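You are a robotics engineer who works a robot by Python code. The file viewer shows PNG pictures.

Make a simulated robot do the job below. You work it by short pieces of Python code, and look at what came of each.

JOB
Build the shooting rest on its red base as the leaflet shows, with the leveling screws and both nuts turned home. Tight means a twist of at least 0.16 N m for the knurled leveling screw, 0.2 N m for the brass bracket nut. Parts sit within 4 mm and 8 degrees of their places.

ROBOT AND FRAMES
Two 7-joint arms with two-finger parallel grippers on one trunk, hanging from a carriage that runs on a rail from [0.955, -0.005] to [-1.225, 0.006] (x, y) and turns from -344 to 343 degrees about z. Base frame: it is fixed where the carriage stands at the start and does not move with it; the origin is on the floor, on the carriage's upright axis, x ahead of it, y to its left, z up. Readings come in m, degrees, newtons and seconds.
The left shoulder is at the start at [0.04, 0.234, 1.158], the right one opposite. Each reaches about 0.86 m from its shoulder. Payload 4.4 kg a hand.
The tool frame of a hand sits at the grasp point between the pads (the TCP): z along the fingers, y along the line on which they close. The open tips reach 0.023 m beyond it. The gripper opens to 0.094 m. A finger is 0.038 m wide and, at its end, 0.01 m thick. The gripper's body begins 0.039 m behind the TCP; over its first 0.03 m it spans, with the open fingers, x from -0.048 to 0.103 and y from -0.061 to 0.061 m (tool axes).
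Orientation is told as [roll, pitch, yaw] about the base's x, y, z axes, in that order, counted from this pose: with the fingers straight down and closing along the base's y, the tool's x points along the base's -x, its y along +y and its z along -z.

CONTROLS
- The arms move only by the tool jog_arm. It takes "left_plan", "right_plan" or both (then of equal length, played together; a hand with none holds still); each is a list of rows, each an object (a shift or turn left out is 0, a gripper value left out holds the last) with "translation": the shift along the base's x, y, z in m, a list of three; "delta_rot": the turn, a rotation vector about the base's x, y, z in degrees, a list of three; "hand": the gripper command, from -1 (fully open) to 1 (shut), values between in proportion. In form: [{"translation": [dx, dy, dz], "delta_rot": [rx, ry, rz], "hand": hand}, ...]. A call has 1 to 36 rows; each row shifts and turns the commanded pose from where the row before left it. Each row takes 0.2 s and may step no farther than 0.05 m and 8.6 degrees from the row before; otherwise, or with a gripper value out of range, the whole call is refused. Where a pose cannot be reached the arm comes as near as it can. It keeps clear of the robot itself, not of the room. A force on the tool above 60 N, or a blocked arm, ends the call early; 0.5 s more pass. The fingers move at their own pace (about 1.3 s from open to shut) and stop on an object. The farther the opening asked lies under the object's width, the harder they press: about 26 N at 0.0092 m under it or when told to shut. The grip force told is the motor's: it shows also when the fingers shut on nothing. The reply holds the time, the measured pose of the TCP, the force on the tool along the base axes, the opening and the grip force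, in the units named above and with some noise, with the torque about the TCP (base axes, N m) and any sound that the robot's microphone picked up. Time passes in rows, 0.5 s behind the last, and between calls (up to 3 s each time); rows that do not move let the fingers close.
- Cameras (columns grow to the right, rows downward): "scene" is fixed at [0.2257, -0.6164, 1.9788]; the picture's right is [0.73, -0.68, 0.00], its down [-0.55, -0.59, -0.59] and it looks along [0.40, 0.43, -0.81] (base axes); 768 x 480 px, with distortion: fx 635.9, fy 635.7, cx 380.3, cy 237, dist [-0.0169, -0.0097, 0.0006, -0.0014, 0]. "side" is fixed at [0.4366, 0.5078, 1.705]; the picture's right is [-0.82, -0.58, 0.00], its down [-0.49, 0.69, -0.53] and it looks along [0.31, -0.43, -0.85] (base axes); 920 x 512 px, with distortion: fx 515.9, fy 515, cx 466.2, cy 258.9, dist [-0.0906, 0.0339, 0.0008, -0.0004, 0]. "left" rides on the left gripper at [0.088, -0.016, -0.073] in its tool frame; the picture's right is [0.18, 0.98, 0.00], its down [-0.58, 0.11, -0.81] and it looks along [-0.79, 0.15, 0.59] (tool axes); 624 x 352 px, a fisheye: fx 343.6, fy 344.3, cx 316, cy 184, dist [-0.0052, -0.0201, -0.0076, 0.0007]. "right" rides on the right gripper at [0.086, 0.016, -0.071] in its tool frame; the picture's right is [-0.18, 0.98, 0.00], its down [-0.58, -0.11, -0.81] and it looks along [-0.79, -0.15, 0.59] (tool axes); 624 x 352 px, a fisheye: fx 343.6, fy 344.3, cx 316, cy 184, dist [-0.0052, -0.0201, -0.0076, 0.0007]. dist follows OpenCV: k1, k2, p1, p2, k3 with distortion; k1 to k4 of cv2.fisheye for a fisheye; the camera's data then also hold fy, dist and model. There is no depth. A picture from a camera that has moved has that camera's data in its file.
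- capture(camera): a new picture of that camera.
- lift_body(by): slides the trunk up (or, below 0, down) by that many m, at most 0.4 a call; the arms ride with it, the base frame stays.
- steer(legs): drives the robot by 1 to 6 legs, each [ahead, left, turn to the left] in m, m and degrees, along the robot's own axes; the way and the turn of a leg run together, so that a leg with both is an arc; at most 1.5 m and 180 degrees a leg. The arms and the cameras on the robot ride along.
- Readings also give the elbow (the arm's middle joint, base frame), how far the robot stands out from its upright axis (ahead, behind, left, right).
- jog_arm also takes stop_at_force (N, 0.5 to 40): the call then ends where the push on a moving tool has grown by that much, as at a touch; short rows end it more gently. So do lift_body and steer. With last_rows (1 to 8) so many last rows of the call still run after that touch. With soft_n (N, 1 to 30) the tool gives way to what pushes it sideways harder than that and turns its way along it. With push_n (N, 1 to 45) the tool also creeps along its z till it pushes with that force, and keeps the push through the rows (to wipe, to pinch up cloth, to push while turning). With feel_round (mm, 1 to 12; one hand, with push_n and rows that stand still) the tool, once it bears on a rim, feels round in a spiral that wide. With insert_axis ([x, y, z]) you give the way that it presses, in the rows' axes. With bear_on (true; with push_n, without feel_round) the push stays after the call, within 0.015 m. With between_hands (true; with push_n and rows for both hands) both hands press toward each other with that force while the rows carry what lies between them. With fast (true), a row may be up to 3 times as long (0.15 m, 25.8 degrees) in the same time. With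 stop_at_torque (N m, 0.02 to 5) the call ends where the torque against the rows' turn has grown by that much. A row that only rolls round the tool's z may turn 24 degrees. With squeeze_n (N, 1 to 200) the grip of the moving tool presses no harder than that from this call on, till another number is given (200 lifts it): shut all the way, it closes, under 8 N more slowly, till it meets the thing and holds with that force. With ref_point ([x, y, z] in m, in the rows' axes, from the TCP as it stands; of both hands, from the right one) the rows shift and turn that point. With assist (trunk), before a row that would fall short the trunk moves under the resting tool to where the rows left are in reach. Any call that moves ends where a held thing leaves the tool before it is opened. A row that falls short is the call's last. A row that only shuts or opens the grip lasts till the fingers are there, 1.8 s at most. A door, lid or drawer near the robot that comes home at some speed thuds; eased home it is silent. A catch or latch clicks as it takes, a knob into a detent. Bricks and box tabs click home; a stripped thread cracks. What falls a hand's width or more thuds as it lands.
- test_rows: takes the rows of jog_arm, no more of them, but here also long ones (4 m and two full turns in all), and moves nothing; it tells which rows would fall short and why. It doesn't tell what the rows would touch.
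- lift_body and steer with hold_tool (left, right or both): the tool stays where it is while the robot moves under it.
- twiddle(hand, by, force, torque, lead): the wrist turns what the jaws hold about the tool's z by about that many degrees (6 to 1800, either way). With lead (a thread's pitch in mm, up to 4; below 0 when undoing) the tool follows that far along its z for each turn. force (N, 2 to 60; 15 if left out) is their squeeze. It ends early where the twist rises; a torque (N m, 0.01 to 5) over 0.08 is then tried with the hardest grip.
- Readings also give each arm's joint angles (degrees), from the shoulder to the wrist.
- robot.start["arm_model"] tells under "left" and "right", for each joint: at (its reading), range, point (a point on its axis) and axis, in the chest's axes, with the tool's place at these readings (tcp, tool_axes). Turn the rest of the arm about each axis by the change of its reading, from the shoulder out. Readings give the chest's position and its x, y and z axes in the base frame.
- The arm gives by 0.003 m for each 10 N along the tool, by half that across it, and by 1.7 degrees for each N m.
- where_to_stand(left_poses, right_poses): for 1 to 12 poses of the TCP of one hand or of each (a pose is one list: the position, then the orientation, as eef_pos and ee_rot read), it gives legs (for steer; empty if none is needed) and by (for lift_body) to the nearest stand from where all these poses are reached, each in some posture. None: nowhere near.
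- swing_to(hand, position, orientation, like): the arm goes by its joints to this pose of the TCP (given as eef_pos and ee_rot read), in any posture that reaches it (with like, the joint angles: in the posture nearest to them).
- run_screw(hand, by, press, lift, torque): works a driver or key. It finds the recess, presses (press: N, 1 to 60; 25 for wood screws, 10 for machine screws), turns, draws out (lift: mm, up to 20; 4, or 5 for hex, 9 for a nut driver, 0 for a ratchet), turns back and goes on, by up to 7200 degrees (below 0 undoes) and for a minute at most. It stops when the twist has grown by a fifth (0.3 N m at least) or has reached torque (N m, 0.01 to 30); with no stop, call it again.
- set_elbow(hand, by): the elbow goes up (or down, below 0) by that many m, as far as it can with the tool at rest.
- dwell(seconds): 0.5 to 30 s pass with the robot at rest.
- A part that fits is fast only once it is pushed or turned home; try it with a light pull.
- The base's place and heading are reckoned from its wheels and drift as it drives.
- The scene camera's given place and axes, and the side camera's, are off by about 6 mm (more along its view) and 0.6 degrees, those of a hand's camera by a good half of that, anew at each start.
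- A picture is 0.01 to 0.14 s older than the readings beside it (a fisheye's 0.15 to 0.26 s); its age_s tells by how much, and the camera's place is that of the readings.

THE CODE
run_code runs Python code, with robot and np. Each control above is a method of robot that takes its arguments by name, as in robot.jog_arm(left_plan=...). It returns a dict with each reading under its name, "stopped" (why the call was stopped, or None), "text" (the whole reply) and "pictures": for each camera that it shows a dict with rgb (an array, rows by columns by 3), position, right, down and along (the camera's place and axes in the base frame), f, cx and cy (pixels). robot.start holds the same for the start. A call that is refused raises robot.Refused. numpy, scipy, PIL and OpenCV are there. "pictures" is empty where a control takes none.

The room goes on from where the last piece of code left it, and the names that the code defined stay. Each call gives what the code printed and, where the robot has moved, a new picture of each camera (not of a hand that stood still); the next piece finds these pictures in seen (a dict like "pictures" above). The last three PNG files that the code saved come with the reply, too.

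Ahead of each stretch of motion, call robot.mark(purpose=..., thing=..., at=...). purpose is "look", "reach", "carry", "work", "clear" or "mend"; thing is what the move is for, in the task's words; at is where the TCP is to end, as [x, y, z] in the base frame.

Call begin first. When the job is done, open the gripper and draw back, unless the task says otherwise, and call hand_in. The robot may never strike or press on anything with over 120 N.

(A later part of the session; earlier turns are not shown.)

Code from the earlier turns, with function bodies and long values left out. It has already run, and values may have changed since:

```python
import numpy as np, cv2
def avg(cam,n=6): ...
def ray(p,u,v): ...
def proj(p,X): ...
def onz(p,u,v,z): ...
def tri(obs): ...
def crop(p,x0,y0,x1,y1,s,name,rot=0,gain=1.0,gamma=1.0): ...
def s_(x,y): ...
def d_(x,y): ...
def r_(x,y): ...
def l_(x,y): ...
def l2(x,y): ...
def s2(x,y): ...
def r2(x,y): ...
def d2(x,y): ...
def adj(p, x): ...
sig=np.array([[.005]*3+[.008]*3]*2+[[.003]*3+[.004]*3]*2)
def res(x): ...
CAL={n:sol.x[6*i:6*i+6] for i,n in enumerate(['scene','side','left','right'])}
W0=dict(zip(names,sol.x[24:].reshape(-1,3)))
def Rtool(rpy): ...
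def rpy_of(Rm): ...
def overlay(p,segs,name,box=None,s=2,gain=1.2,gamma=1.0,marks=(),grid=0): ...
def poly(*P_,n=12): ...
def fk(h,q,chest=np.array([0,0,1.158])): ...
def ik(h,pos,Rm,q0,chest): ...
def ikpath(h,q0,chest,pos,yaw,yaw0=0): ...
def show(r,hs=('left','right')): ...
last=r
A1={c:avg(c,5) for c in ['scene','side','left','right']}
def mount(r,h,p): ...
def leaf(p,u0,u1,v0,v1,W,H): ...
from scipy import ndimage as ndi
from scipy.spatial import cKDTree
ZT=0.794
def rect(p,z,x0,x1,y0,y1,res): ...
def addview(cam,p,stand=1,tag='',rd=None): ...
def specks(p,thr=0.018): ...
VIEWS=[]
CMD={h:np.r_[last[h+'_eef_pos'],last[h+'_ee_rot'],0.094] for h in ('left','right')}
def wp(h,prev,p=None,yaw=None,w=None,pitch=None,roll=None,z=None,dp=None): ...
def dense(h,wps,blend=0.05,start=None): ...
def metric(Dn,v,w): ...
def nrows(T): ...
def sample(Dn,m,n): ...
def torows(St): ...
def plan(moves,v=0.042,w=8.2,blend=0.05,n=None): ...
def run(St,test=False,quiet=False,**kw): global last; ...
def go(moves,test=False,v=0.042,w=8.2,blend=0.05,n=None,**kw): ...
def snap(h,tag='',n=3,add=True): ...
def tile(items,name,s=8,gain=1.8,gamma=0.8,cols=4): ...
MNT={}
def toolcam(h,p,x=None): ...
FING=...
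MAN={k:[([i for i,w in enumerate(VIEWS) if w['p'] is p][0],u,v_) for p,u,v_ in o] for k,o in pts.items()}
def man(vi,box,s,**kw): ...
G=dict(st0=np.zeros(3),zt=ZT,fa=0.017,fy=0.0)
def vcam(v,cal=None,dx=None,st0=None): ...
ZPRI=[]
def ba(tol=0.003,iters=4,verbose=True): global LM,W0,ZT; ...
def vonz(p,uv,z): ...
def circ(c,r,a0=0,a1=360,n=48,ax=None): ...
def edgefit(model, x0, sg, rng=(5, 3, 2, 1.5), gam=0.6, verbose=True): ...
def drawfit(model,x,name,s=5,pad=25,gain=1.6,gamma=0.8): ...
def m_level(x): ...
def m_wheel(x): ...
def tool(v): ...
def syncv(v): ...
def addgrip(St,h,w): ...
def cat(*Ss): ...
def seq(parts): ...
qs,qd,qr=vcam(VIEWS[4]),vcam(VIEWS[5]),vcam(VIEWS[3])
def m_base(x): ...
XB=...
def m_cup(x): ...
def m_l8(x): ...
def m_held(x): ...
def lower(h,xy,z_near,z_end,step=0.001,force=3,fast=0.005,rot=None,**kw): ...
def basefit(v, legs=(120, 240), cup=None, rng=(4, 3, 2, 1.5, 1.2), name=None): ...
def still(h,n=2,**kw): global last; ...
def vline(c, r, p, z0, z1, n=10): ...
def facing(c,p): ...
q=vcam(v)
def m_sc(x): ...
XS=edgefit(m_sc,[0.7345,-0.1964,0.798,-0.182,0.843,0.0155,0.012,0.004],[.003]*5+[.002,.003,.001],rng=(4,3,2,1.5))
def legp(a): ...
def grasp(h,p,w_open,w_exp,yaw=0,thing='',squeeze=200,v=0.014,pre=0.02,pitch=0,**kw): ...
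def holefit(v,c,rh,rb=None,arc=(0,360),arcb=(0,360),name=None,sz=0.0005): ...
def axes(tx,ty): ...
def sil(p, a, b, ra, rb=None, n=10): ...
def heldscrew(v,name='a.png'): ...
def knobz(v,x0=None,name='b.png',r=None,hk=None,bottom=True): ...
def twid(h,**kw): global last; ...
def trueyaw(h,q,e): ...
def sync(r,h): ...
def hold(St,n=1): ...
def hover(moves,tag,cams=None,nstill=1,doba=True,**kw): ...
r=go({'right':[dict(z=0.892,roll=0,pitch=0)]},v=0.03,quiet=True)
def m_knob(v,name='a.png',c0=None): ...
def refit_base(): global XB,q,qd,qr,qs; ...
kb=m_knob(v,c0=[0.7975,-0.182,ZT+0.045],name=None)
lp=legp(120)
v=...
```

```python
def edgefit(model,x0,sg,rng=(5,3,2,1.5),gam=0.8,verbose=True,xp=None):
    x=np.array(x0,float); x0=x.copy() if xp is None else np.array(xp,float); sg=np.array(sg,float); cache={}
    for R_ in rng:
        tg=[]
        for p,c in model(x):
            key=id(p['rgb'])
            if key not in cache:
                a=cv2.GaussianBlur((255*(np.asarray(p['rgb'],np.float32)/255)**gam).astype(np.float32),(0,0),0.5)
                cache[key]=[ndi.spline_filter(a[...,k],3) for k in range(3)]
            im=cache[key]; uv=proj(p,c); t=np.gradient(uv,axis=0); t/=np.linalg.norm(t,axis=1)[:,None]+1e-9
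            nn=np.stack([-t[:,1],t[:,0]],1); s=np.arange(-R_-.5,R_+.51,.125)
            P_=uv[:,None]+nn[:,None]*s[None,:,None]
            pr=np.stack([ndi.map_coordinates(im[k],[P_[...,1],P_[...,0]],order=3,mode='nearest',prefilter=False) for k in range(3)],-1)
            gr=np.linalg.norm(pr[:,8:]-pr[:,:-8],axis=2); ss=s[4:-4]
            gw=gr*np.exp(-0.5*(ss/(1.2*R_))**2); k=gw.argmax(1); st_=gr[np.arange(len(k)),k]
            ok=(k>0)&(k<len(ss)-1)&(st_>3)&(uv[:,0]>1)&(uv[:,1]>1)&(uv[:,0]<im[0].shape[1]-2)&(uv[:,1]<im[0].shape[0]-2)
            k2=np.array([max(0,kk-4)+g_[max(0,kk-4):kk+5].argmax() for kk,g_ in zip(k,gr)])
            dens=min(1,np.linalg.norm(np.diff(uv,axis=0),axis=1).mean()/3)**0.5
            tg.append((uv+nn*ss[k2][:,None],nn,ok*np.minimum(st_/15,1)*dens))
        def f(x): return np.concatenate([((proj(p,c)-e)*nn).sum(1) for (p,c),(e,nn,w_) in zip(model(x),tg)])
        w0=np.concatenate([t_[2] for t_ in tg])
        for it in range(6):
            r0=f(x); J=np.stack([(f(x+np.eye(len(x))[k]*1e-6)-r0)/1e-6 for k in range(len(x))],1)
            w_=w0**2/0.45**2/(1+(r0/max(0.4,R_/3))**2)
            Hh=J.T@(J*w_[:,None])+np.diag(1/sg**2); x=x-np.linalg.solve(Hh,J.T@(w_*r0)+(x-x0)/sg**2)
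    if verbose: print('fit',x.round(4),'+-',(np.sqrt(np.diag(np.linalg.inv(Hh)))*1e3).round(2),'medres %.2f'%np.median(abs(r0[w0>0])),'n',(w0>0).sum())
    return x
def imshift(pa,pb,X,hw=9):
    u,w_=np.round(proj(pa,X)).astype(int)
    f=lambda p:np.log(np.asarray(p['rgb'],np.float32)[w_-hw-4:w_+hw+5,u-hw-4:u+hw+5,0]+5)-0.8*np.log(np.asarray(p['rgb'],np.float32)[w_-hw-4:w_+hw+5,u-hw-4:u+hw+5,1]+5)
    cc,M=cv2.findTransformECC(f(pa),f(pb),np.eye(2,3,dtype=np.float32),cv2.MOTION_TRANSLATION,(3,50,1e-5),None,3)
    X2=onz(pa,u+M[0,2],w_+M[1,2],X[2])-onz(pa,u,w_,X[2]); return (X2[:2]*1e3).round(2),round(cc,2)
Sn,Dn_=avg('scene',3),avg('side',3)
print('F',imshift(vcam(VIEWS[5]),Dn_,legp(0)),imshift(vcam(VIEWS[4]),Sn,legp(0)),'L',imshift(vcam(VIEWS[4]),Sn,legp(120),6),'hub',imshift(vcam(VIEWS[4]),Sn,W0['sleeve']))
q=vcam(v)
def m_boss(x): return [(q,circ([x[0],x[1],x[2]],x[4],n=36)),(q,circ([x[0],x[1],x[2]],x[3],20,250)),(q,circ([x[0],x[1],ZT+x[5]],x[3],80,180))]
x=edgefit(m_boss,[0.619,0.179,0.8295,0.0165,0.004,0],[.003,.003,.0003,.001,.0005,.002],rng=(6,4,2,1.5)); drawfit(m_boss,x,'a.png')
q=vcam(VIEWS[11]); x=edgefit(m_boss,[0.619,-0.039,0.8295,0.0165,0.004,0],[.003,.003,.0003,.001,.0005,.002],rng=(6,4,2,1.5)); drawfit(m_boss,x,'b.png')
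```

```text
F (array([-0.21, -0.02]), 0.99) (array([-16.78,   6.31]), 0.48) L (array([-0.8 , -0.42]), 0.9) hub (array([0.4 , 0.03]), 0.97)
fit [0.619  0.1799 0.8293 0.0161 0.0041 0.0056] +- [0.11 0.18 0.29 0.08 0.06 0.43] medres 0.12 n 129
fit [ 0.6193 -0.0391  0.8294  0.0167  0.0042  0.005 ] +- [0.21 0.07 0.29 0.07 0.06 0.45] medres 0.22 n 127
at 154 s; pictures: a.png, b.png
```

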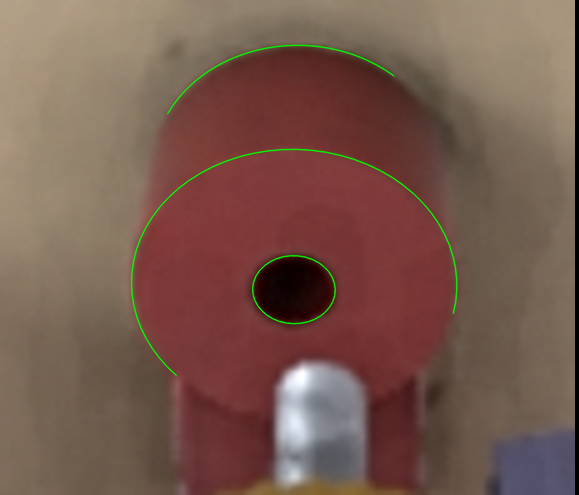

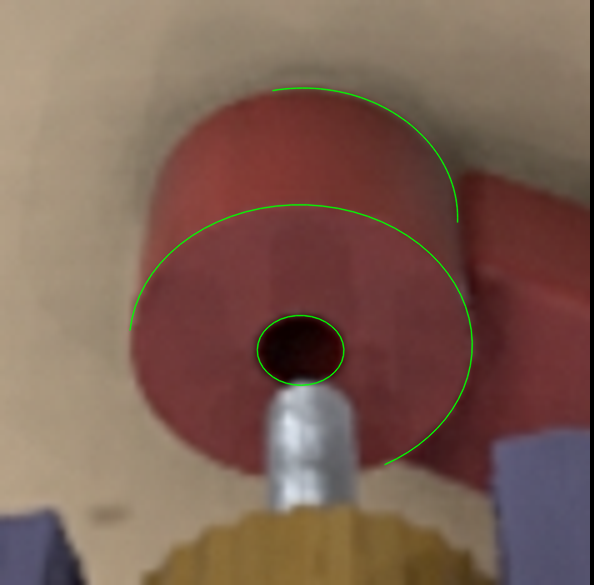

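```python
q9=vcam(VIEWS[9]); q15=vcam(VIEWS[15]); q11=vcam(VIEWS[11])
def m2(x): return [(q9,circ(x[:3],x[3],n=36)),(q15,circ(x[:3],x[3],n=36))]
print(edgefit(m2,[0.620,0.1785,0.828,0.004],[.005,.005,.005,.001],rng=(6,4,2,1.5)))
def m2(x): return [(q9,circ(x[:3],x[3],n=36)),(q11,circ(x[:3],x[3],40,320,n=36))]
print(edgefit(m2,[0.620,-0.039,0.829,0.004],[.005,.005,.005,.001],rng=(6,4,2,1.5)))
print(VIEWS[15]['f'].round(2)); X=vonz(q15,VIEWS[15]['f'][:,:2],ZT); d,i=cKDTree(LM).query(X[:,:2]); print(((X[:,:2]-LM[i])*1e3).round(1))
segs=[[np.r_[l,ZT]] for l in LM if (np.r_[l,ZT]-q15['position'])@q15['along']>0.05]+[circ(W0['ring'],0.025),circ([XB[0],XB[1],W0['sleeve'][2]],0.016)]
overlay(q15,segs,'a.png',s=2.2,gain=1.8,gamma=0.8)
crop(Sn,240,190,400,320,7,'b.png',gain=1.6)
```

```text
fit [0.6193 0.1794 0.8284 0.0041] +- [0.11 0.12 0.2  0.06] medres 0.16 n 52
[0.61933574 0.17937828 0.82840539 0.00410518]
fit [ 0.6201 -0.0392  0.8286  0.0043] +- [0.22 0.12 0.27 0.07] medres 0.30 n 72
[ 0.62007153 -0.03920628  0.82862702  0.00431308]
[[599.17 185.21   0.02]
 [615.13 167.59   0.03]
 [520.48 225.32   0.06]
 [547.55 165.84   0.09]
 [519.14 174.3    0.03]
 [505.73 181.71   0.02]
 [478.05 197.98   0.06]
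 [557.92 133.58   0.02]
 [564.29 127.35   0.03]
 [550.41 138.32   0.02]
 [545.45 142.28   0.02]
 [524.51 156.32   0.06]
 [469.19 194.56   0.07]
 [473.04 190.67   0.06]
 [452.7  204.     0.02]
 [563.08 120.21   0.06]
 [555.19 126.88   0.04]
 [547.69 130.24   0.03]
 [465.85 190.63   0.06]
 [562.32 113.17   0.02]
 [589.3   79.14   0.02]
 [457.26 177.93   0.2 ]
 [594.01  63.05   0.03]
 [433.67 190.77   0.02]
 [589.42  60.67   0.03]
 [568.81  68.95   0.03]
 [490.07  77.97   0.04]
 [418.73  81.81   0.02]
 [394.17  57.04   0.04]
 [373.33  53.08   0.1 ]
 [384.29  20.44   0.06]
 [362.85  34.37   0.03]
 [258.92  67.86   0.02]
 [195.91 139.11   0.03]]
[[   0.1  -30.9]
 [ -12.9   -0.7]
 [ -12.8    4. ]
 [  -9.6    1. ]
 [  -0.3    0.2]
 [  -3.3  -15. ]
 [  13.9    0.8]
 [   0.4   -0.1]
 [  -0.9    8.3]
 [  -1.1   -8.4]
 [  -1.   -14.4]
 [  -8.5    1.3]
 [   0.2   -0.1]
 [  -1.5    6.3]
 [  -2.5  -20.4]
 [ -10.1   11.9]
 [  -9.9    2.4]
 [ -13.    -4.7]
 [  -8.4    2.5]
 [ -18.4   15.7]
 [   3.3  -14.2]
 [  -7.4    3.3]
 [  -0.5    0.1]
 [ -12.8  -22.4]
 [  -6.2   -2.2]
 [  -6.    -1.5]
 [  -1.6    3.1]
 [  22.3   -4.9]
 [  -3.     1.2]
 [ -15.3   -3.4]
 [ -22.8   18.3]
 [ -27.9    4.1]
 [ -70.1  -47. ]
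 [-127.8   67.5]]
at 154 s; pictures: a.png, b.png
```

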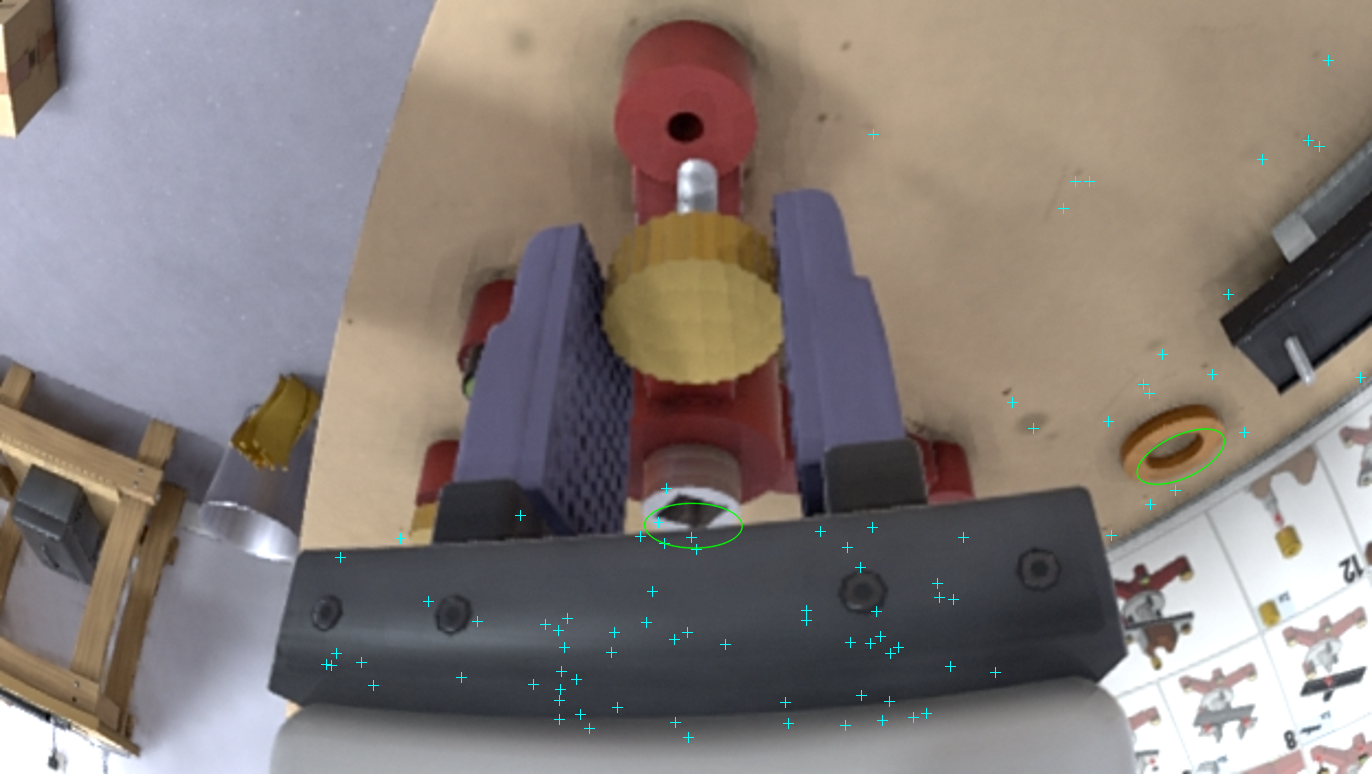

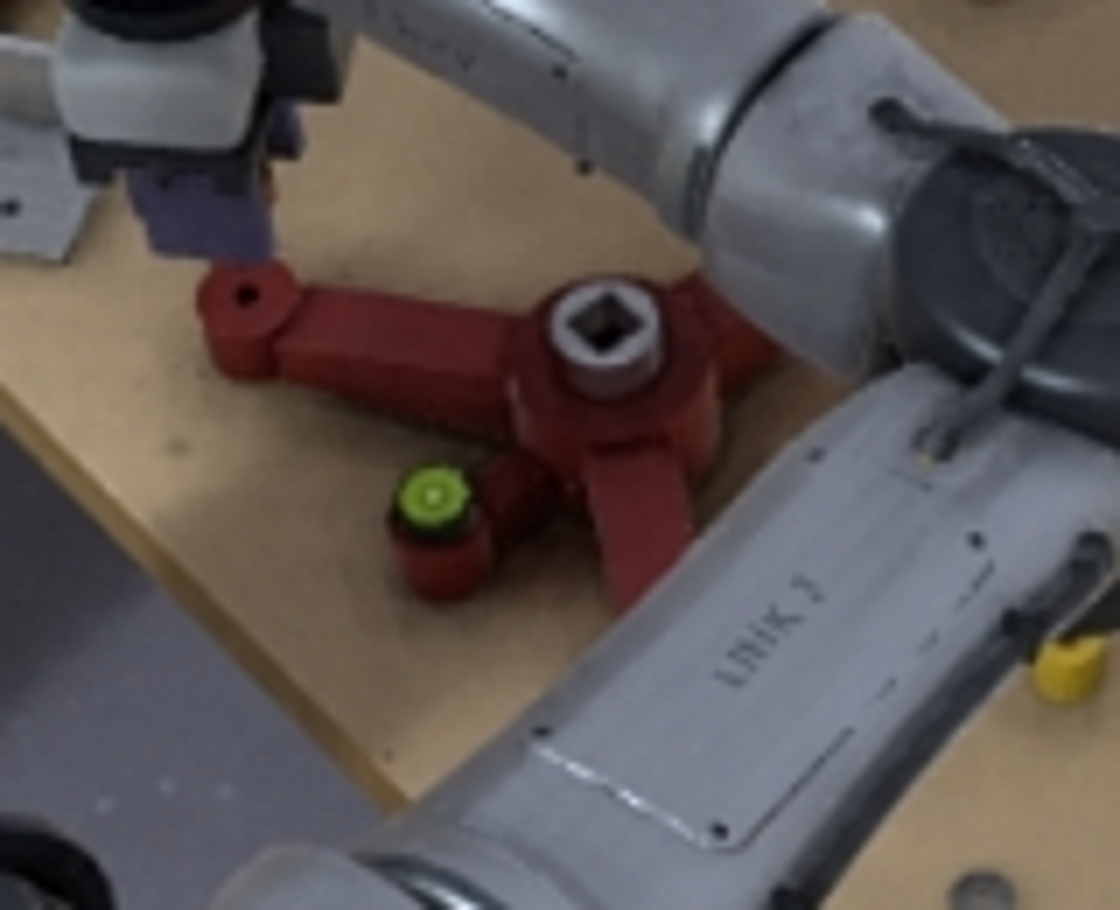

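```python
r=robot.dwell(seconds=0.5); last=r; show(r,['right'])
v=snap('right','screw over legL b',add=False); print(v['p']['position'],VIEWS[15]['p']['position'],v['p']['along'],VIEWS[15]['p']['along'],v['p']['age_s'],VIEWS[15]['p']['age_s'])
for vv in (VIEWS[15],v):
    q=vcam(vv,dx=np.zeros(6)); x=edgefit(m_boss,[0.619,0.179,0.829,0.0165,0.004,0.005],[.003,.003,.0001,.001,.0005,.002],rng=(6,4,2,1.5)); print(proj(q,x[:3]))
```

```text
t 154.5 stopped: None
  right [0.6239, 0.1783, 0.8998] [-0.3, 0.2, -49.8] F [0.8, 0.0, -0.7] M [0.0, -0.03, -0.01] w 0.031 gf 26.4 q [73.6, -9.7, -91.7, 94.9, -105.7, 92.4, -26.1]
[0.5803 0.2543 0.9716] [0.5802 0.2544 0.9713] [ 0.3934 -0.7021 -0.5936] [ 0.3935 -0.7021 -0.5935] 0.19 0.214
fit [0.6183 0.1803 0.829  0.0161 0.0041 0.0054] +- [0.07 0.09 0.1  0.07 0.06 0.29] medres 0.12 n 129
[311.29053489  57.49846385]
fit [0.6202 0.1776 0.829  0.0168 0.0043 0.0042] +- [0.07 0.1  0.1  0.07 0.06 0.29] medres 0.13 n 127
[311.86748015  62.39986418]
at 154 s; pictures: scene, side
```

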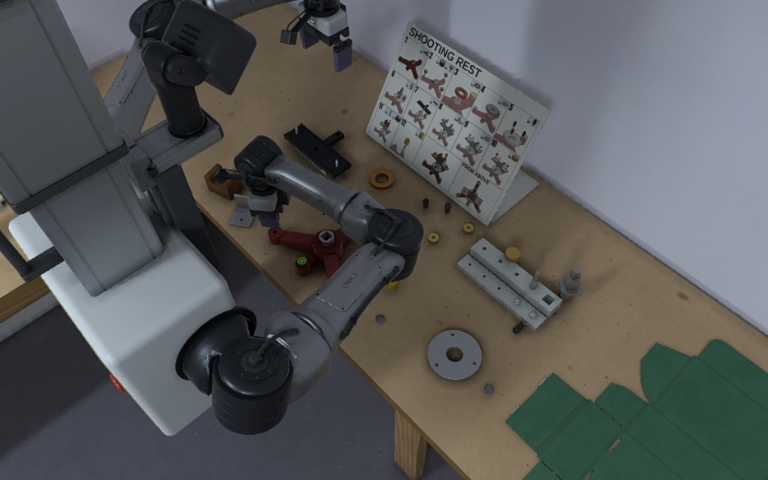

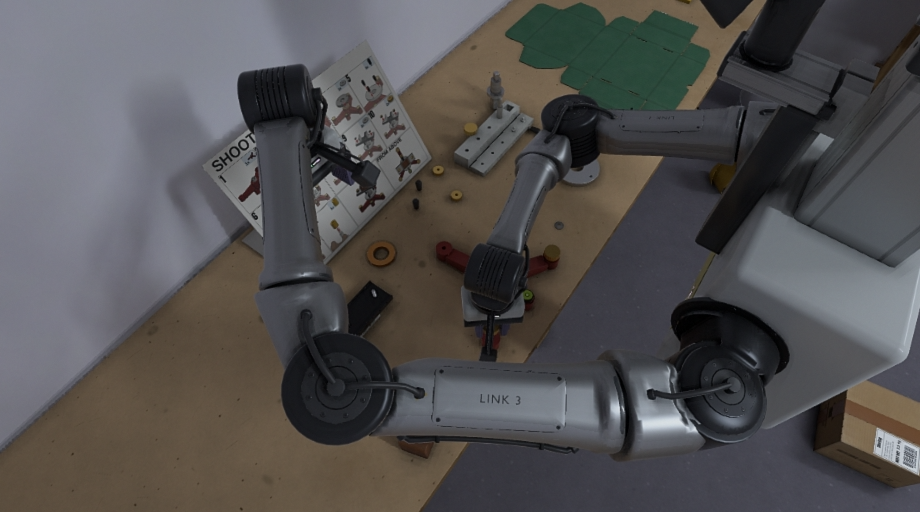

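```python
v['f']=specks(vcam(v)); VIEWS[15]=v
for i in (6,7,8,9,10,11,14): VIEWS[i]['stale']=True
import inspect
def vsig(v):
    if v['cam'] not in MNT: return np.full(6,1e-6)
    return np.array([.0015,.003,.003,.003,.002,.002]) if v.get('stale') else np.array([.0005]*3+[.0015]*3)
def ba(tol=0.003,iters=4,verbose=True):
    global ZT,W0,LM
    allp=[]
    for i,v in enumerate(VIEWS):
        if len(v['f']):
            X=vonz(vcam(v),v['f'][:,:2],G['zt'])
            allp+=[(x[0],x[1],i,j,v['f'][j,2]) for j,x in enumerate(X)]
    allp=np.array(allp); tr=cKDTree(allp[:,:2]); used=np.zeros(len(allp),bool); lms=[]
    for a in np.argsort(-allp[:,4]):
        if used[a]: continue
        nb=[b for b in tr.query_ball_point(allp[a,:2],tol) if not used[b]]
        best={}
        for b in sorted(nb,key=lambda b:np.linalg.norm(allp[b,:2]-allp[a,:2])): best.setdefault(int(allp[b,2]),b)
        used[nb]=True
        hc=[i for i in best if VIEWS[i]['cam'] in ('left','right')]
        if len(best)>=2 and hc and np.sort([allp[b,4] for b in best.values()])[-2]>0.022: lms.append(list(best.values()))
    nm=list(MAN); nL=len(lms)
    Xs=np.array([np.r_[allp[l,:2].mean(0),0] for l in lms]+[W0[k] if k in W0 else tri([(vcam(VIEWS[i]),u,w) for i,u,w in MAN[k]])[0] for k in nm])
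    obs=[[] for _ in VIEWS]
    for li,l in enumerate(lms):
        for b in l: i,j=int(allp[b,2]),int(allp[b,3]); obs[i].append((li,*VIEWS[i]['f'][j,:2]))
    for k,n_ in enumerate(nm):
        for i,u,w in MAN[n_]: obs[i].append((nL+k,u,w))
    obs=[np.array(o).reshape(-1,3) for o in obs]
    cn=['scene','side','left','right']; o_v=30;o_X=o_v+6*len(VIEWS); N=o_X+3*len(Xs)
    x=np.r_[np.concatenate([CAL[c] for c in cn]),G['st0'],G['zt'],G['fa'],G['fy'],np.concatenate([v['dx'] for v in VIEWS]),Xs.ravel()]
    x0=np.zeros(N); sg=np.full(N,1e3); sg[:24]=sig.ravel(); sg[[2,8]]=.01; sg[[14,20]]=.006; sg[24:27]=[.004,.004,.005]; x0[27]=.794;sg[27]=.02; x0[28]=.018;sg[28]=.002;sg[29]=.0007
    for i,v in enumerate(VIEWS): sg[o_v+6*i:o_v+6*i+6]=vsig(v)
    sg[o_X+2:o_X+3*nL:3]=1e-6; x0[o_X:]=x[o_X:]
    for it in range(iters):
        Hh=np.diag(1/sg**2); g=(x-x0)/sg**2; rs=[]
        for zz,ss in ZPRI: Hh[27,27]+=1/ss**2; g[27]+=(x[27]-zz)/ss**2
        for i,v in enumerate(VIEWS):
            o=obs[i]
            if not len(o): rs.append(np.zeros(0)); continue
            li=o[:,0].astype(int); ci=6*cn.index(v['cam'])
            def f(x,dX=0):
                X=x[o_X:].reshape(-1,3)[li]+dX; X[:,2]+=(li<nL)*x[27]
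                return (np.atleast_2d(proj(vcam(v,x[ci:ci+6],x[o_v+6*i:o_v+6*i+6],x[24:27]),X))-o[:,1:])
            r0=f(x); e=np.linalg.norm(r0,axis=1); rs.append(e)
            wt=np.repeat(1/(0.3**2)/(1+(e/0.6)**2),2); r0=r0.ravel()
            idx=list(range(ci,ci+6))+[24,25,26,27]+list(range(o_v+6*i,o_v+6*i+6))
            J=np.zeros((len(r0),len(idx)+3*len(li)))
            for a,k in enumerate(idx):
                xx=x.copy(); xx[k]+=1e-6; J[:,a]=(f(xx).ravel()-r0)/1e-6
            for a in range(3):
                d=(f(x,np.eye(3)[a]*1e-6).ravel()-r0)/1e-6
                J[np.arange(len(r0)),len(idx)+3*(np.arange(len(r0))//2)+a]=d
            ii=np.r_[idx,(o_X+3*li[:,None]+np.arange(3)).ravel()].astype(int)
            Hh[np.ix_(ii,ii)]+=J.T@(J*wt[:,None]); g[ii]+=J.T@(wt*r0)
        def ff(x): return np.concatenate([(proj(toolcam(h,A1[h],x[6*cn.index(h):6*cn.index(h)+6]),[sx*x[28],sy*(w/2+x[29]),0.023])-[u,v_])/s for h,w,sx,sy,u,v_,s in FING])
        r0=ff(x); idx=list(range(12,24))+[28,29]; J=np.zeros((len(r0),14))
        for a,k in enumerate(idx):
            xx=x.copy(); xx[k]+=1e-6; J[:,a]=(ff(xx)-r0)/1e-6
        Hh[np.ix_(idx,idx)]+=J.T@J; g[idx]+=J.T@r0
        x=x-np.linalg.solve(Hh,g)
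    for k,c in enumerate(cn): CAL[c]=x[6*k:6*k+6].copy()
    G.update(st0=x[24:27].copy(),zt=x[27],fa=x[28],fy=x[29]); ZT=x[27]
    for i,v in enumerate(VIEWS): v['dx']=x[o_v+6*i:o_v+6*i+6].copy()
    Xs=x[o_X:].reshape(-1,3); W0.update(dict(zip(nm,Xs[nL:]))); LM=Xs[:nL,:2].copy()
    sc_=np.array([1e3]*3+[57.3]*3)
    if verbose:
        sd_=np.sqrt(np.diag(np.linalg.inv(Hh)))
        for k,c in list(enumerate(cn))[2:]: print(c,(CAL[c]*sc_).round(2),'+-',(sd_[6*k:6*k+3]*1e3).round(2),end='; ')
        print('zt %.4f +-%.4f fa %.4f fy %.4f'%(x[27],sd_[27],x[28],x[29]))
        for i,v in list(enumerate(VIEWS))[-(verbose if verbose>1 else 99):]: print(i,v['cam'],v['tag'],len(rs[i]),'med %.2f'%(np.median(rs[i]) if len(rs[i]) else 0),(v['dx']*sc_).round(2) if v['cam'] in MNT else '')
ba(0.003,verbose=False); ba(0.002,verbose=10)
def settle():
    global last
    last=robot.dwell(seconds=0.5); return last
def hover(moves,tag,cams=None,doba=True,**kw):
    pk={k:kw.pop(k) for k in ('v','w','blend','n') if k in kw}
    r=run(plan(moves,**pk),**kw); settle()
    vs=[snap(h,tag) for h in (cams or moves)]
    if doba: ba(0.003,iters=2,verbose=False); ba(0.002,iters=3,verbose=2)
    for v_ in vs: syncv(v_)
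    return vs[0] if len(vs)==1 else vs
refit_base()
q=vcam(v); x=edgefit(m_boss,[0.620,0.1776,0.829,0.0167,0.004,0.005],[.003,.003,.0001,.001,.0005,.002],rng=(6,4,2,1.5))
xs,tip=heldscrew(v); syncv(v)
```

```text
left [-3.1   0.29 -5.15  0.05 -0.15 -0.41] +- [0.25 0.27 0.55]; right [  0.86  -2.56 -10.41   0.04  -0.33  -0.08] +- [0.18 0.2  0.52]; zt 0.7997 +-0.0005 fa 0.0186 fy 0.0010
6 left drive 27 med 0.10 [ 0.06 -0.66 -0.07  0.04 -0.01  0.02]
7 right drive 37 med 0.15 [ 0.52 -0.78 -0.48  0.14 -0.04 -0.04]
8 right hover level 19 med 0.10 [ 1.13  0.54  0.48  0.03 -0.01  0.02]
9 right level over cup 20 med 0.16 [ 0.5  -1.06 -1.47 -0.05 -0.02 -0.03]
10 right hover screwA 25 med 0.13 [-0.41  0.91 -0.14  0.04  0.09 -0.03]
11 right screw over legR 10 med 0.16 [ 0.06  0.17 -2.05 -0.13 -0.05 -0.21]
12 right screw turned 1 med 0.11 [ 0.43  0.1  -0.25 -0.    0.05  0.02]
13 right screw tight 5 med 0.20 [-0.28 -0.49  0.14  0.05 -0.04 -0.  ]
14 right hover screwB 16 med 0.15 [-0.82 -0.44 -0.73  0.04  0.01  0.08]
15 right screw over legL b 17 med 0.11 [ 0.06  0.15  0.08 -0.04  0.    0.04]
fit [ 0.6821  0.0696 -0.0009  0.1247  0.8297  0.0166  0.0041  0.0721  0.8301  0.0124] +- [0.19 0.05 0.52 0.15 0.18 0.08 0.06 0.25 0.25 0.04] medres 0.17 n 282
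fit [0.6204 0.1773 0.829  0.0169 0.0043 0.0038] +- [0.07 0.1  0.1  0.07 0.06 0.29] medres 0.13 n 128
fit [ 0.0022  0.0002  0.0109 -0.0098  0.0031  0.004   0.0029] +- [0.2  0.06 0.22 2.04 4.19 0.06 0.21] medres 0.25 n 180
tilt [-0.56  0.18] tip tool [0.0023 0.0006 0.0559] world [0.6219 0.18   0.844 ]
tool right [0.6232 0.178  0.8999] [ -0.31   0.11 -49.88] vs cmd [-0.4  0.1  0. ] vs read [-0.7 -0.3  0.1]
at 154 s; pictures: a.png
```

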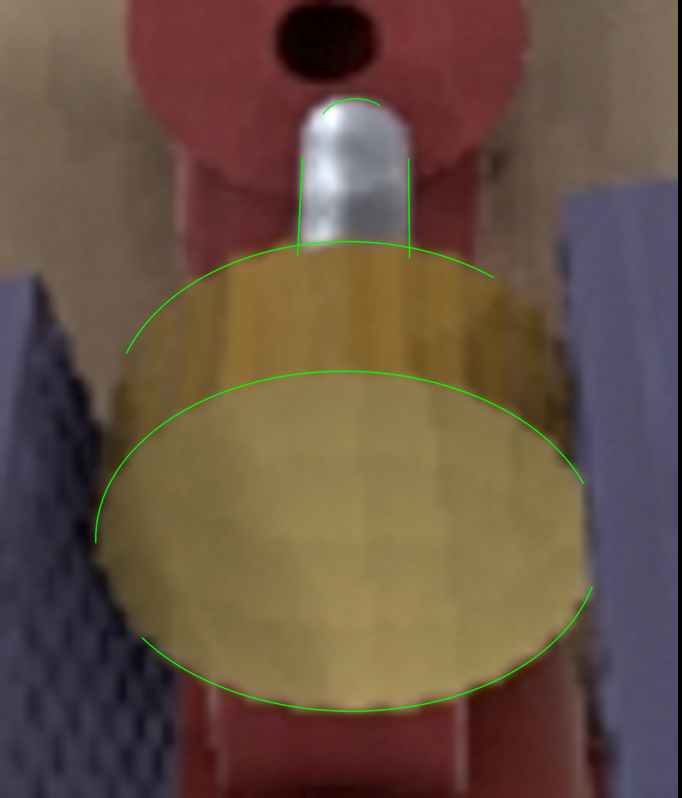

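```python
XS[5]=0.0159
def boss(v,a,name='b.png'):
    q=vcam(v); c=legp(a); f_=facing(c,q)
    def m(x): return [(q,circ(x[:3],0.0042,f_-140,f_+140,n=36)),(q,circ(x[:3],x[3],f_-110,f_+110))]
    x=edgefit(m,[*c,0.0168],[.003,.003,.0002,.0005],rng=(6,4,2,1.5)); drawfit(m,x,name); return x[:3]
def screw_in(v,hole,tip):
    t,Rt=tool(v); Rn=Rtool([0,0,CMD['right'][5]])
    goal=hole-Rn@tip; print('goal',goal.round(4))
    r=lower('right',goal[:2],goal[2]+0.002,goal[2]-0.028,step=0.0015,force=4,fast=0.004,rot=[0,0,CMD['right'][5]])
    depth=goal[2]-r['right_eef_pos'][2]; print('depth',depth); return depth,goal
hole=boss(v,120); xs,tip=heldscrew(v)
robot.mark(purpose='carry',thing='knurled leveling screw',at=[hole[0],hole[1],0.864])
depth,goal=screw_in(v,hole,tip)
if depth>0.019:
    robot.mark(purpose='work',thing='knurled leveling screw',at=[hole[0],hole[1],0.859])
    r=twid('right',by=1800,force=15,torque=0.22,lead=1.25); print(r['right_elbow'])
    v=snap('right','screw L tight'); knobz(v)
```

```text
fit [0.6202 0.1777 0.8297 0.0168] +- [0.09 0.15 0.2  0.07] medres 0.23 n 79
fit [ 0.0015  0.      0.0115 -0.0107  0.0075  0.004   0.003 ] +- [0.21 0.07 0.22 2.05 4.16 0.06 0.21] medres 0.25 n 180
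tilt [-0.61  0.43] tip tool [0.0018 0.0005 0.0565] world [0.6222 0.1796 0.8434]
goal [0.621  0.176  0.8862]
t 158.4 stopped: stopped in row 17 (right hand): the force on the tool changed by as much as was asked; the commanded pose now lies on the row's line, as far along as the tool got
  right [0.6195, 0.1763, 0.8707] [0.4, 0.4, -49.7] F [3.5, 1.8, -1.9] M [0.03, -0.12, 0.0] w 0.031 gf 25.7 q [71.3, -9.0, -94.6, 94.7, -108.8, 89.6, -26.0]
   right joints allow a turn about the tool's z of: [210.0, -150.0] | stopped in row 17 (right hand): the force on the tool changed by as much as was asked; the commanded pose now lies on the row's line, as far along as the tool got
   err right [-1.5  0.3 12.5]
   synced right
depth 0.01546949713351986
at 158 s; pictures: scene, right, side, b.png, a.png
```

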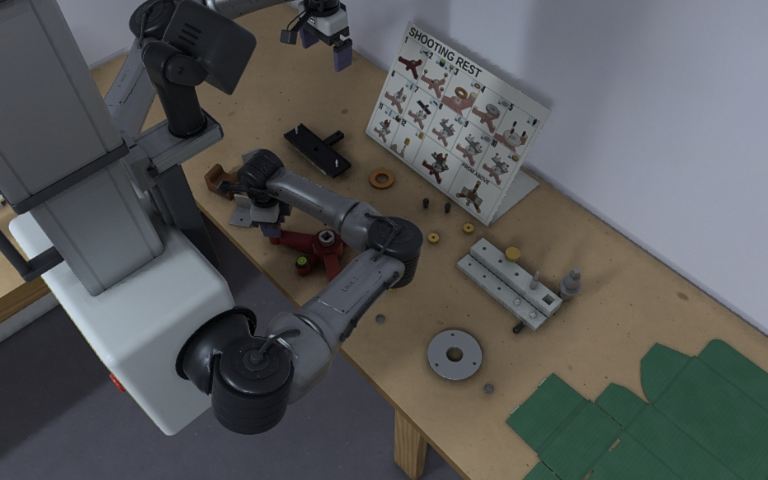

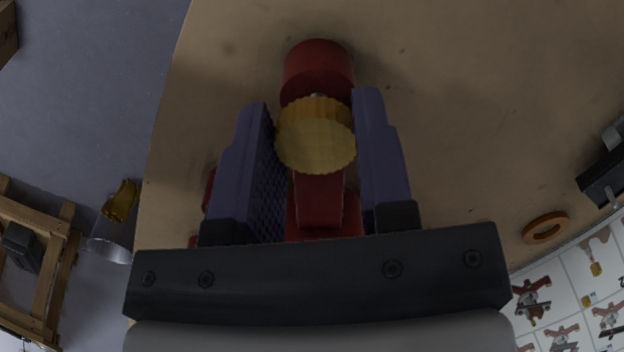

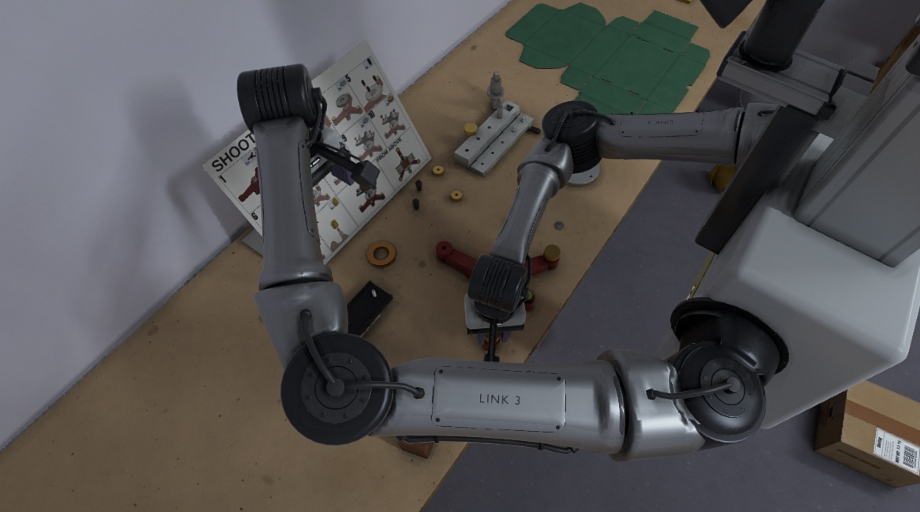

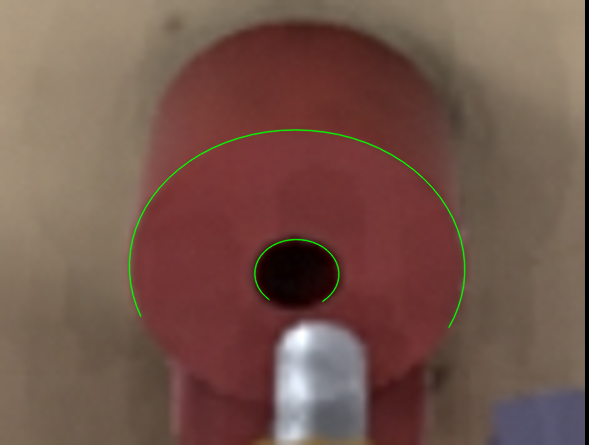

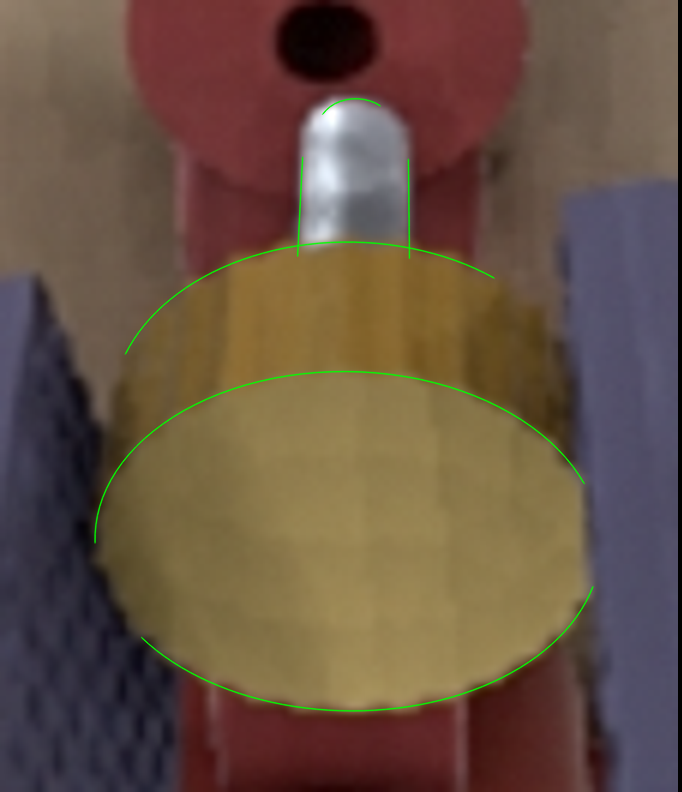

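```python
c=CMD['right']
r=lower('right',c[:2]+[0.0008,0.0003],c[2]-0.002,goal[2]-0.027,step=0.0015,force=4,fast=0.001)
depth=goal[2]-r['right_eef_pos'][2]; print(depth)
if depth>0.020:
    robot.mark(purpose='work',thing='knurled leveling screw',at=[hole[0],hole[1],0.859])
    r=twid('right',by=1800,force=15,torque=0.22,lead=1.25); print(r['right_elbow'])
    v=snap('right','screw L tight'); knobz(v)
```

```text
t 160.3 stopped: stopped in row 7 (right hand): the force on the tool changed by as much as was asked; the commanded pose now lies on the row's line, as far along as the tool got
  right [0.6218, 0.1747, 0.8658] [0.3, 0.3, -49.9] F [1.9, 1.8, 0.3] M [-0.01, -0.02, -0.01] w 0.031 gf 25.9 q [70.9, -9.1, -95.0, 94.2, -109.0, 89.2, -26.3]
   right joints allow a turn about the tool's z of: [210.0, -150.0] | stopped in row 7 (right hand): the force on the tool changed by as much as was asked; the commanded pose now lies on the row's line, as far along as the tool got
   err right [ 1.5 -1.9  6.6]
   synced right
0.020369497133519876
t 222.5 stopped: None
  right [0.6207, 0.1772, 0.8625] [0.3, 0.3, 119.8] F [-0.4, 0.1, 0.1] M [-0.06, 0.0, -0.05] w 0.0479 gf 0.1 q [62.2, -9.5, -87.7, 93.2, -117.0, 98.3, 159.9]
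   fingers rolled: 1090.0 | strokes: 7
[0.647, -0.1442, 0.994]
fit [-0.0001  0.0001  0.0118] +- [0.2  0.09 0.22] medres 0.37 n 140
knob top tool [-0.0001  0.0001  0.0118] world [0.6191 0.1787 0.8485]
at 223 s; pictures: scene, right, side, b.png
```

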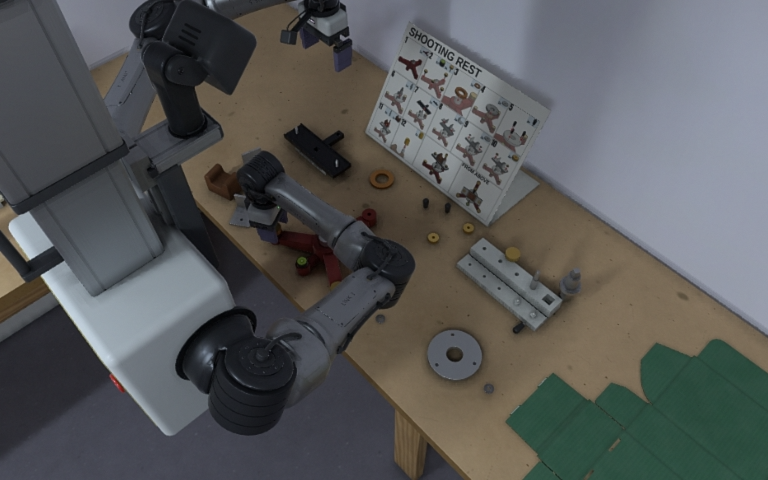

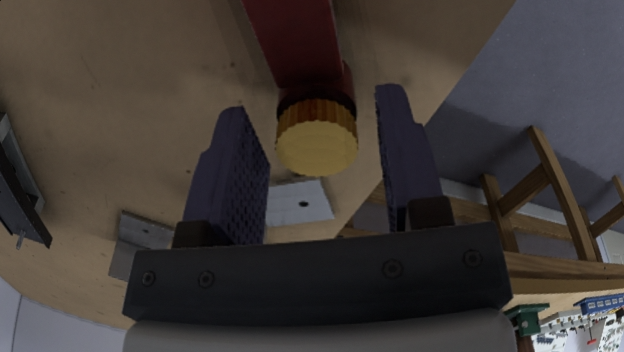

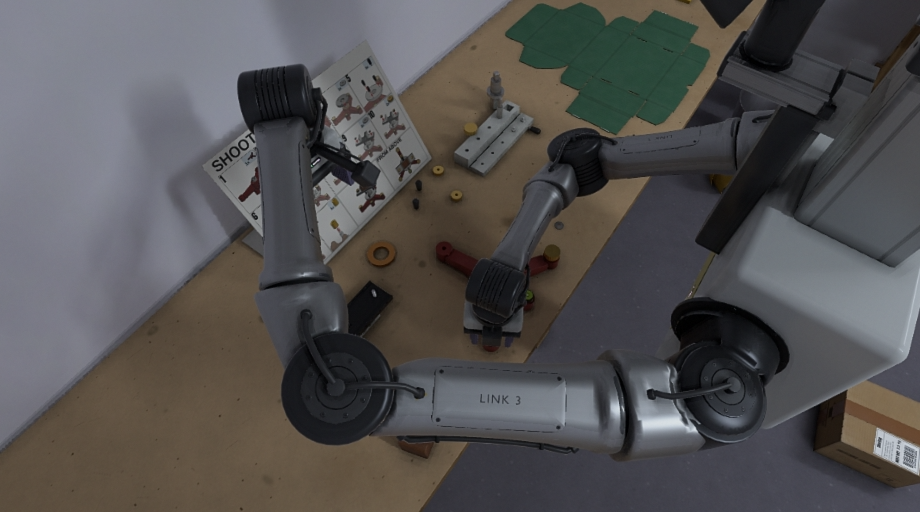

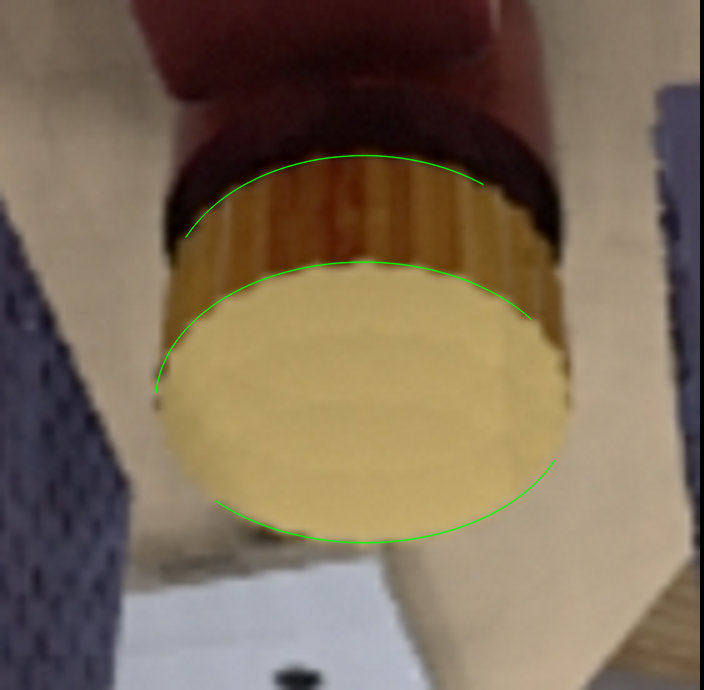

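```python
r=twid('right',by=900,force=15,torque=0.22,lead=1.25); print(r['right_elbow'])
v=snap('right','screw L tight2'); knobz(v)
```

```text
t 257.8 stopped: the twist at the wrist rose to the torque asked for
  right [0.6195, 0.1774, 0.8598] [-0.1, -0.1, -164.4] F [0.9, -1.1, -0.2] M [-0.05, 0.0, -0.02] w 0.0477 gf 0.0 q [72.5, -9.7, -97.1, 93.4, -107.4, 87.2, 88.8]
   fingers rolled: 311.0 | strokes: 4 | stopped: the twist at the wrist rose to the torque asked for
[0.67, -0.1441, 1.0462]
fit [-0.0001  0.0001  0.0125] +- [0.17 0.07 0.18] medres 0.31 n 136
knob top tool [-0.0001  0.0001  0.0125] world [0.6195 0.1777 0.8479]
at 258 s; pictures: scene, right, side, b.png
```

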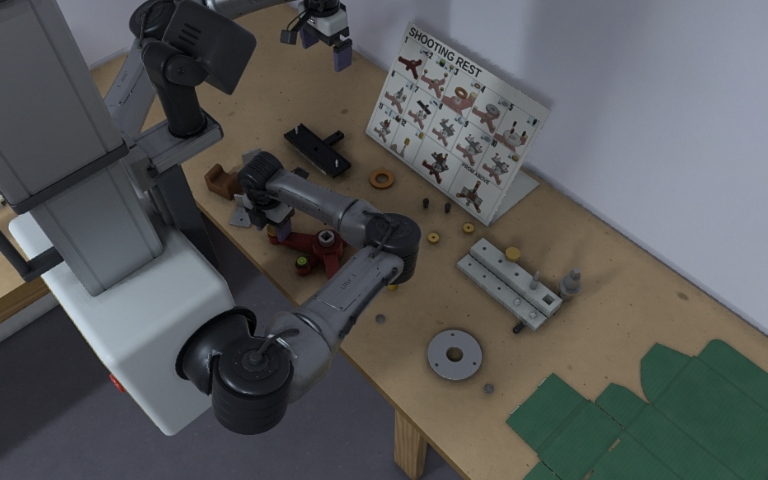

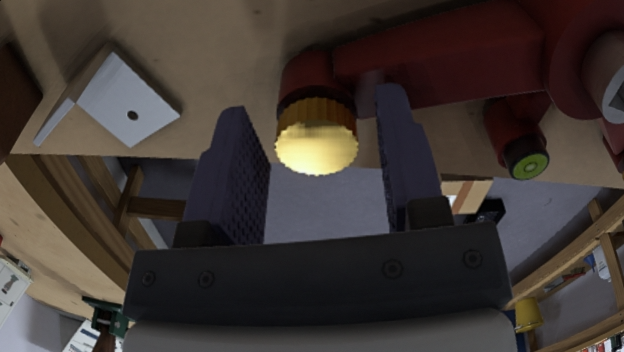

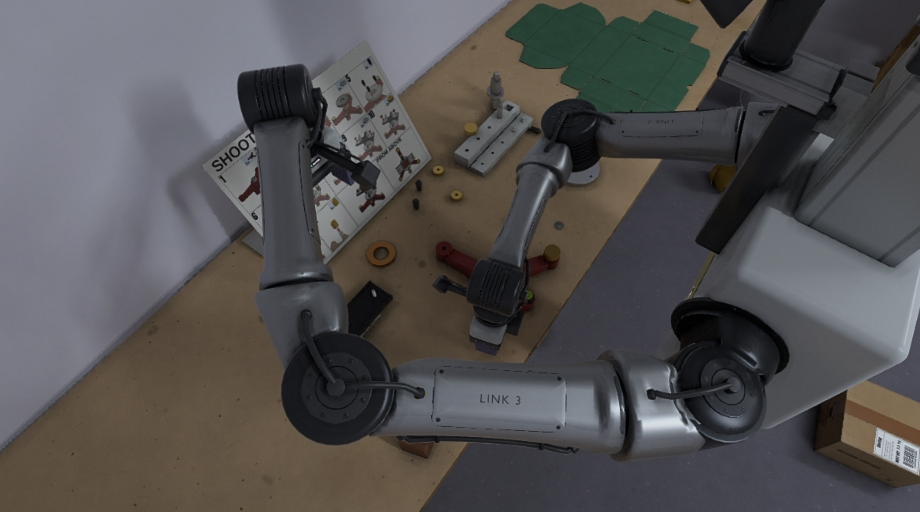

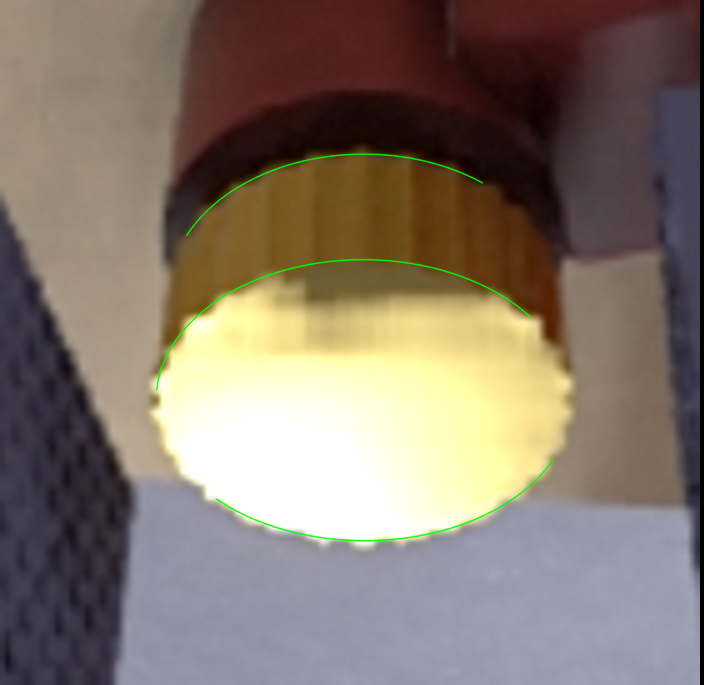

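```python
robot.mark(purpose='clear',thing='knurled leveling screw',at=[0.62,0.177,0.90])
r=go({'right':[dict(z=0.90,roll=0,pitch=0)]},v=0.03,quiet=True)
c=W0['screwC']; print(c,W0['rackh2'])
robot.mark(purpose='reach',thing='knurled leveling screw',at=[c[0],c[1],0.859])
v=hover({'right':[dict(p=[0.66,0.13,0.94],yaw=-145,w=0.05),dict(p=[c[0],c[1],0.935],yaw=-30),dict(z=0.895)]},'hover screwC',blend=0.04)
kb=m_knob(v,c0=[c[0],c[1],ZT+0.045])
crop(v['p'],60,0,400,230,3.6,'b.png',gain=1.8,gamma=0.8)
```

```text
[ 0.95187955 -0.23141703  0.84261513] [ 0.92323558 -0.22224805  0.83166242]
t 263.0 stopped: None
  right [0.9549, -0.2324, 0.8959] [0.1, 0.1, -30.0] F [-1.2, 0.3, -0.5] M [0.05, -0.03, -0.01] w 0.05 gf 0.0 q [81.6, 27.2, -92.0, 60.2, -93.4, 81.2, -117.1]
   right joints allow a turn about the tool's z of: [290.0, -50.0]
   err right [ 3.  -1.   0.9]
left [-3.11  0.35 -5.53  0.05 -0.14 -0.41] +- [0.25 0.27 0.45]; right [  0.78  -2.5  -10.87   0.04  -0.3   -0.08] +- [0.15 0.19 0.36]; zt 0.7999 +-0.0004 fa 0.0186 fy 0.0011
17 right screw L tight2 1 med 0.06 [ 0.    0.29  0.12 -0.03  0.   -0.01]
18 right hover screwC 14 med 0.11 [-0.3  -0.29  0.2   0.05 -0.01  0.06]
tool right [ 0.9536 -0.2315  0.8952] [  0.02   0.1  -29.96] vs cmd [ 1.7 -0.   0.2] vs read [-1.2  0.7 -0.9]
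fit [ 0.9526 -0.2314  0.8439] +- [0.12 0.11 0.24] medres 0.25 n 110
at 264 s; pictures: scene, right, side, a.png, b.png
```

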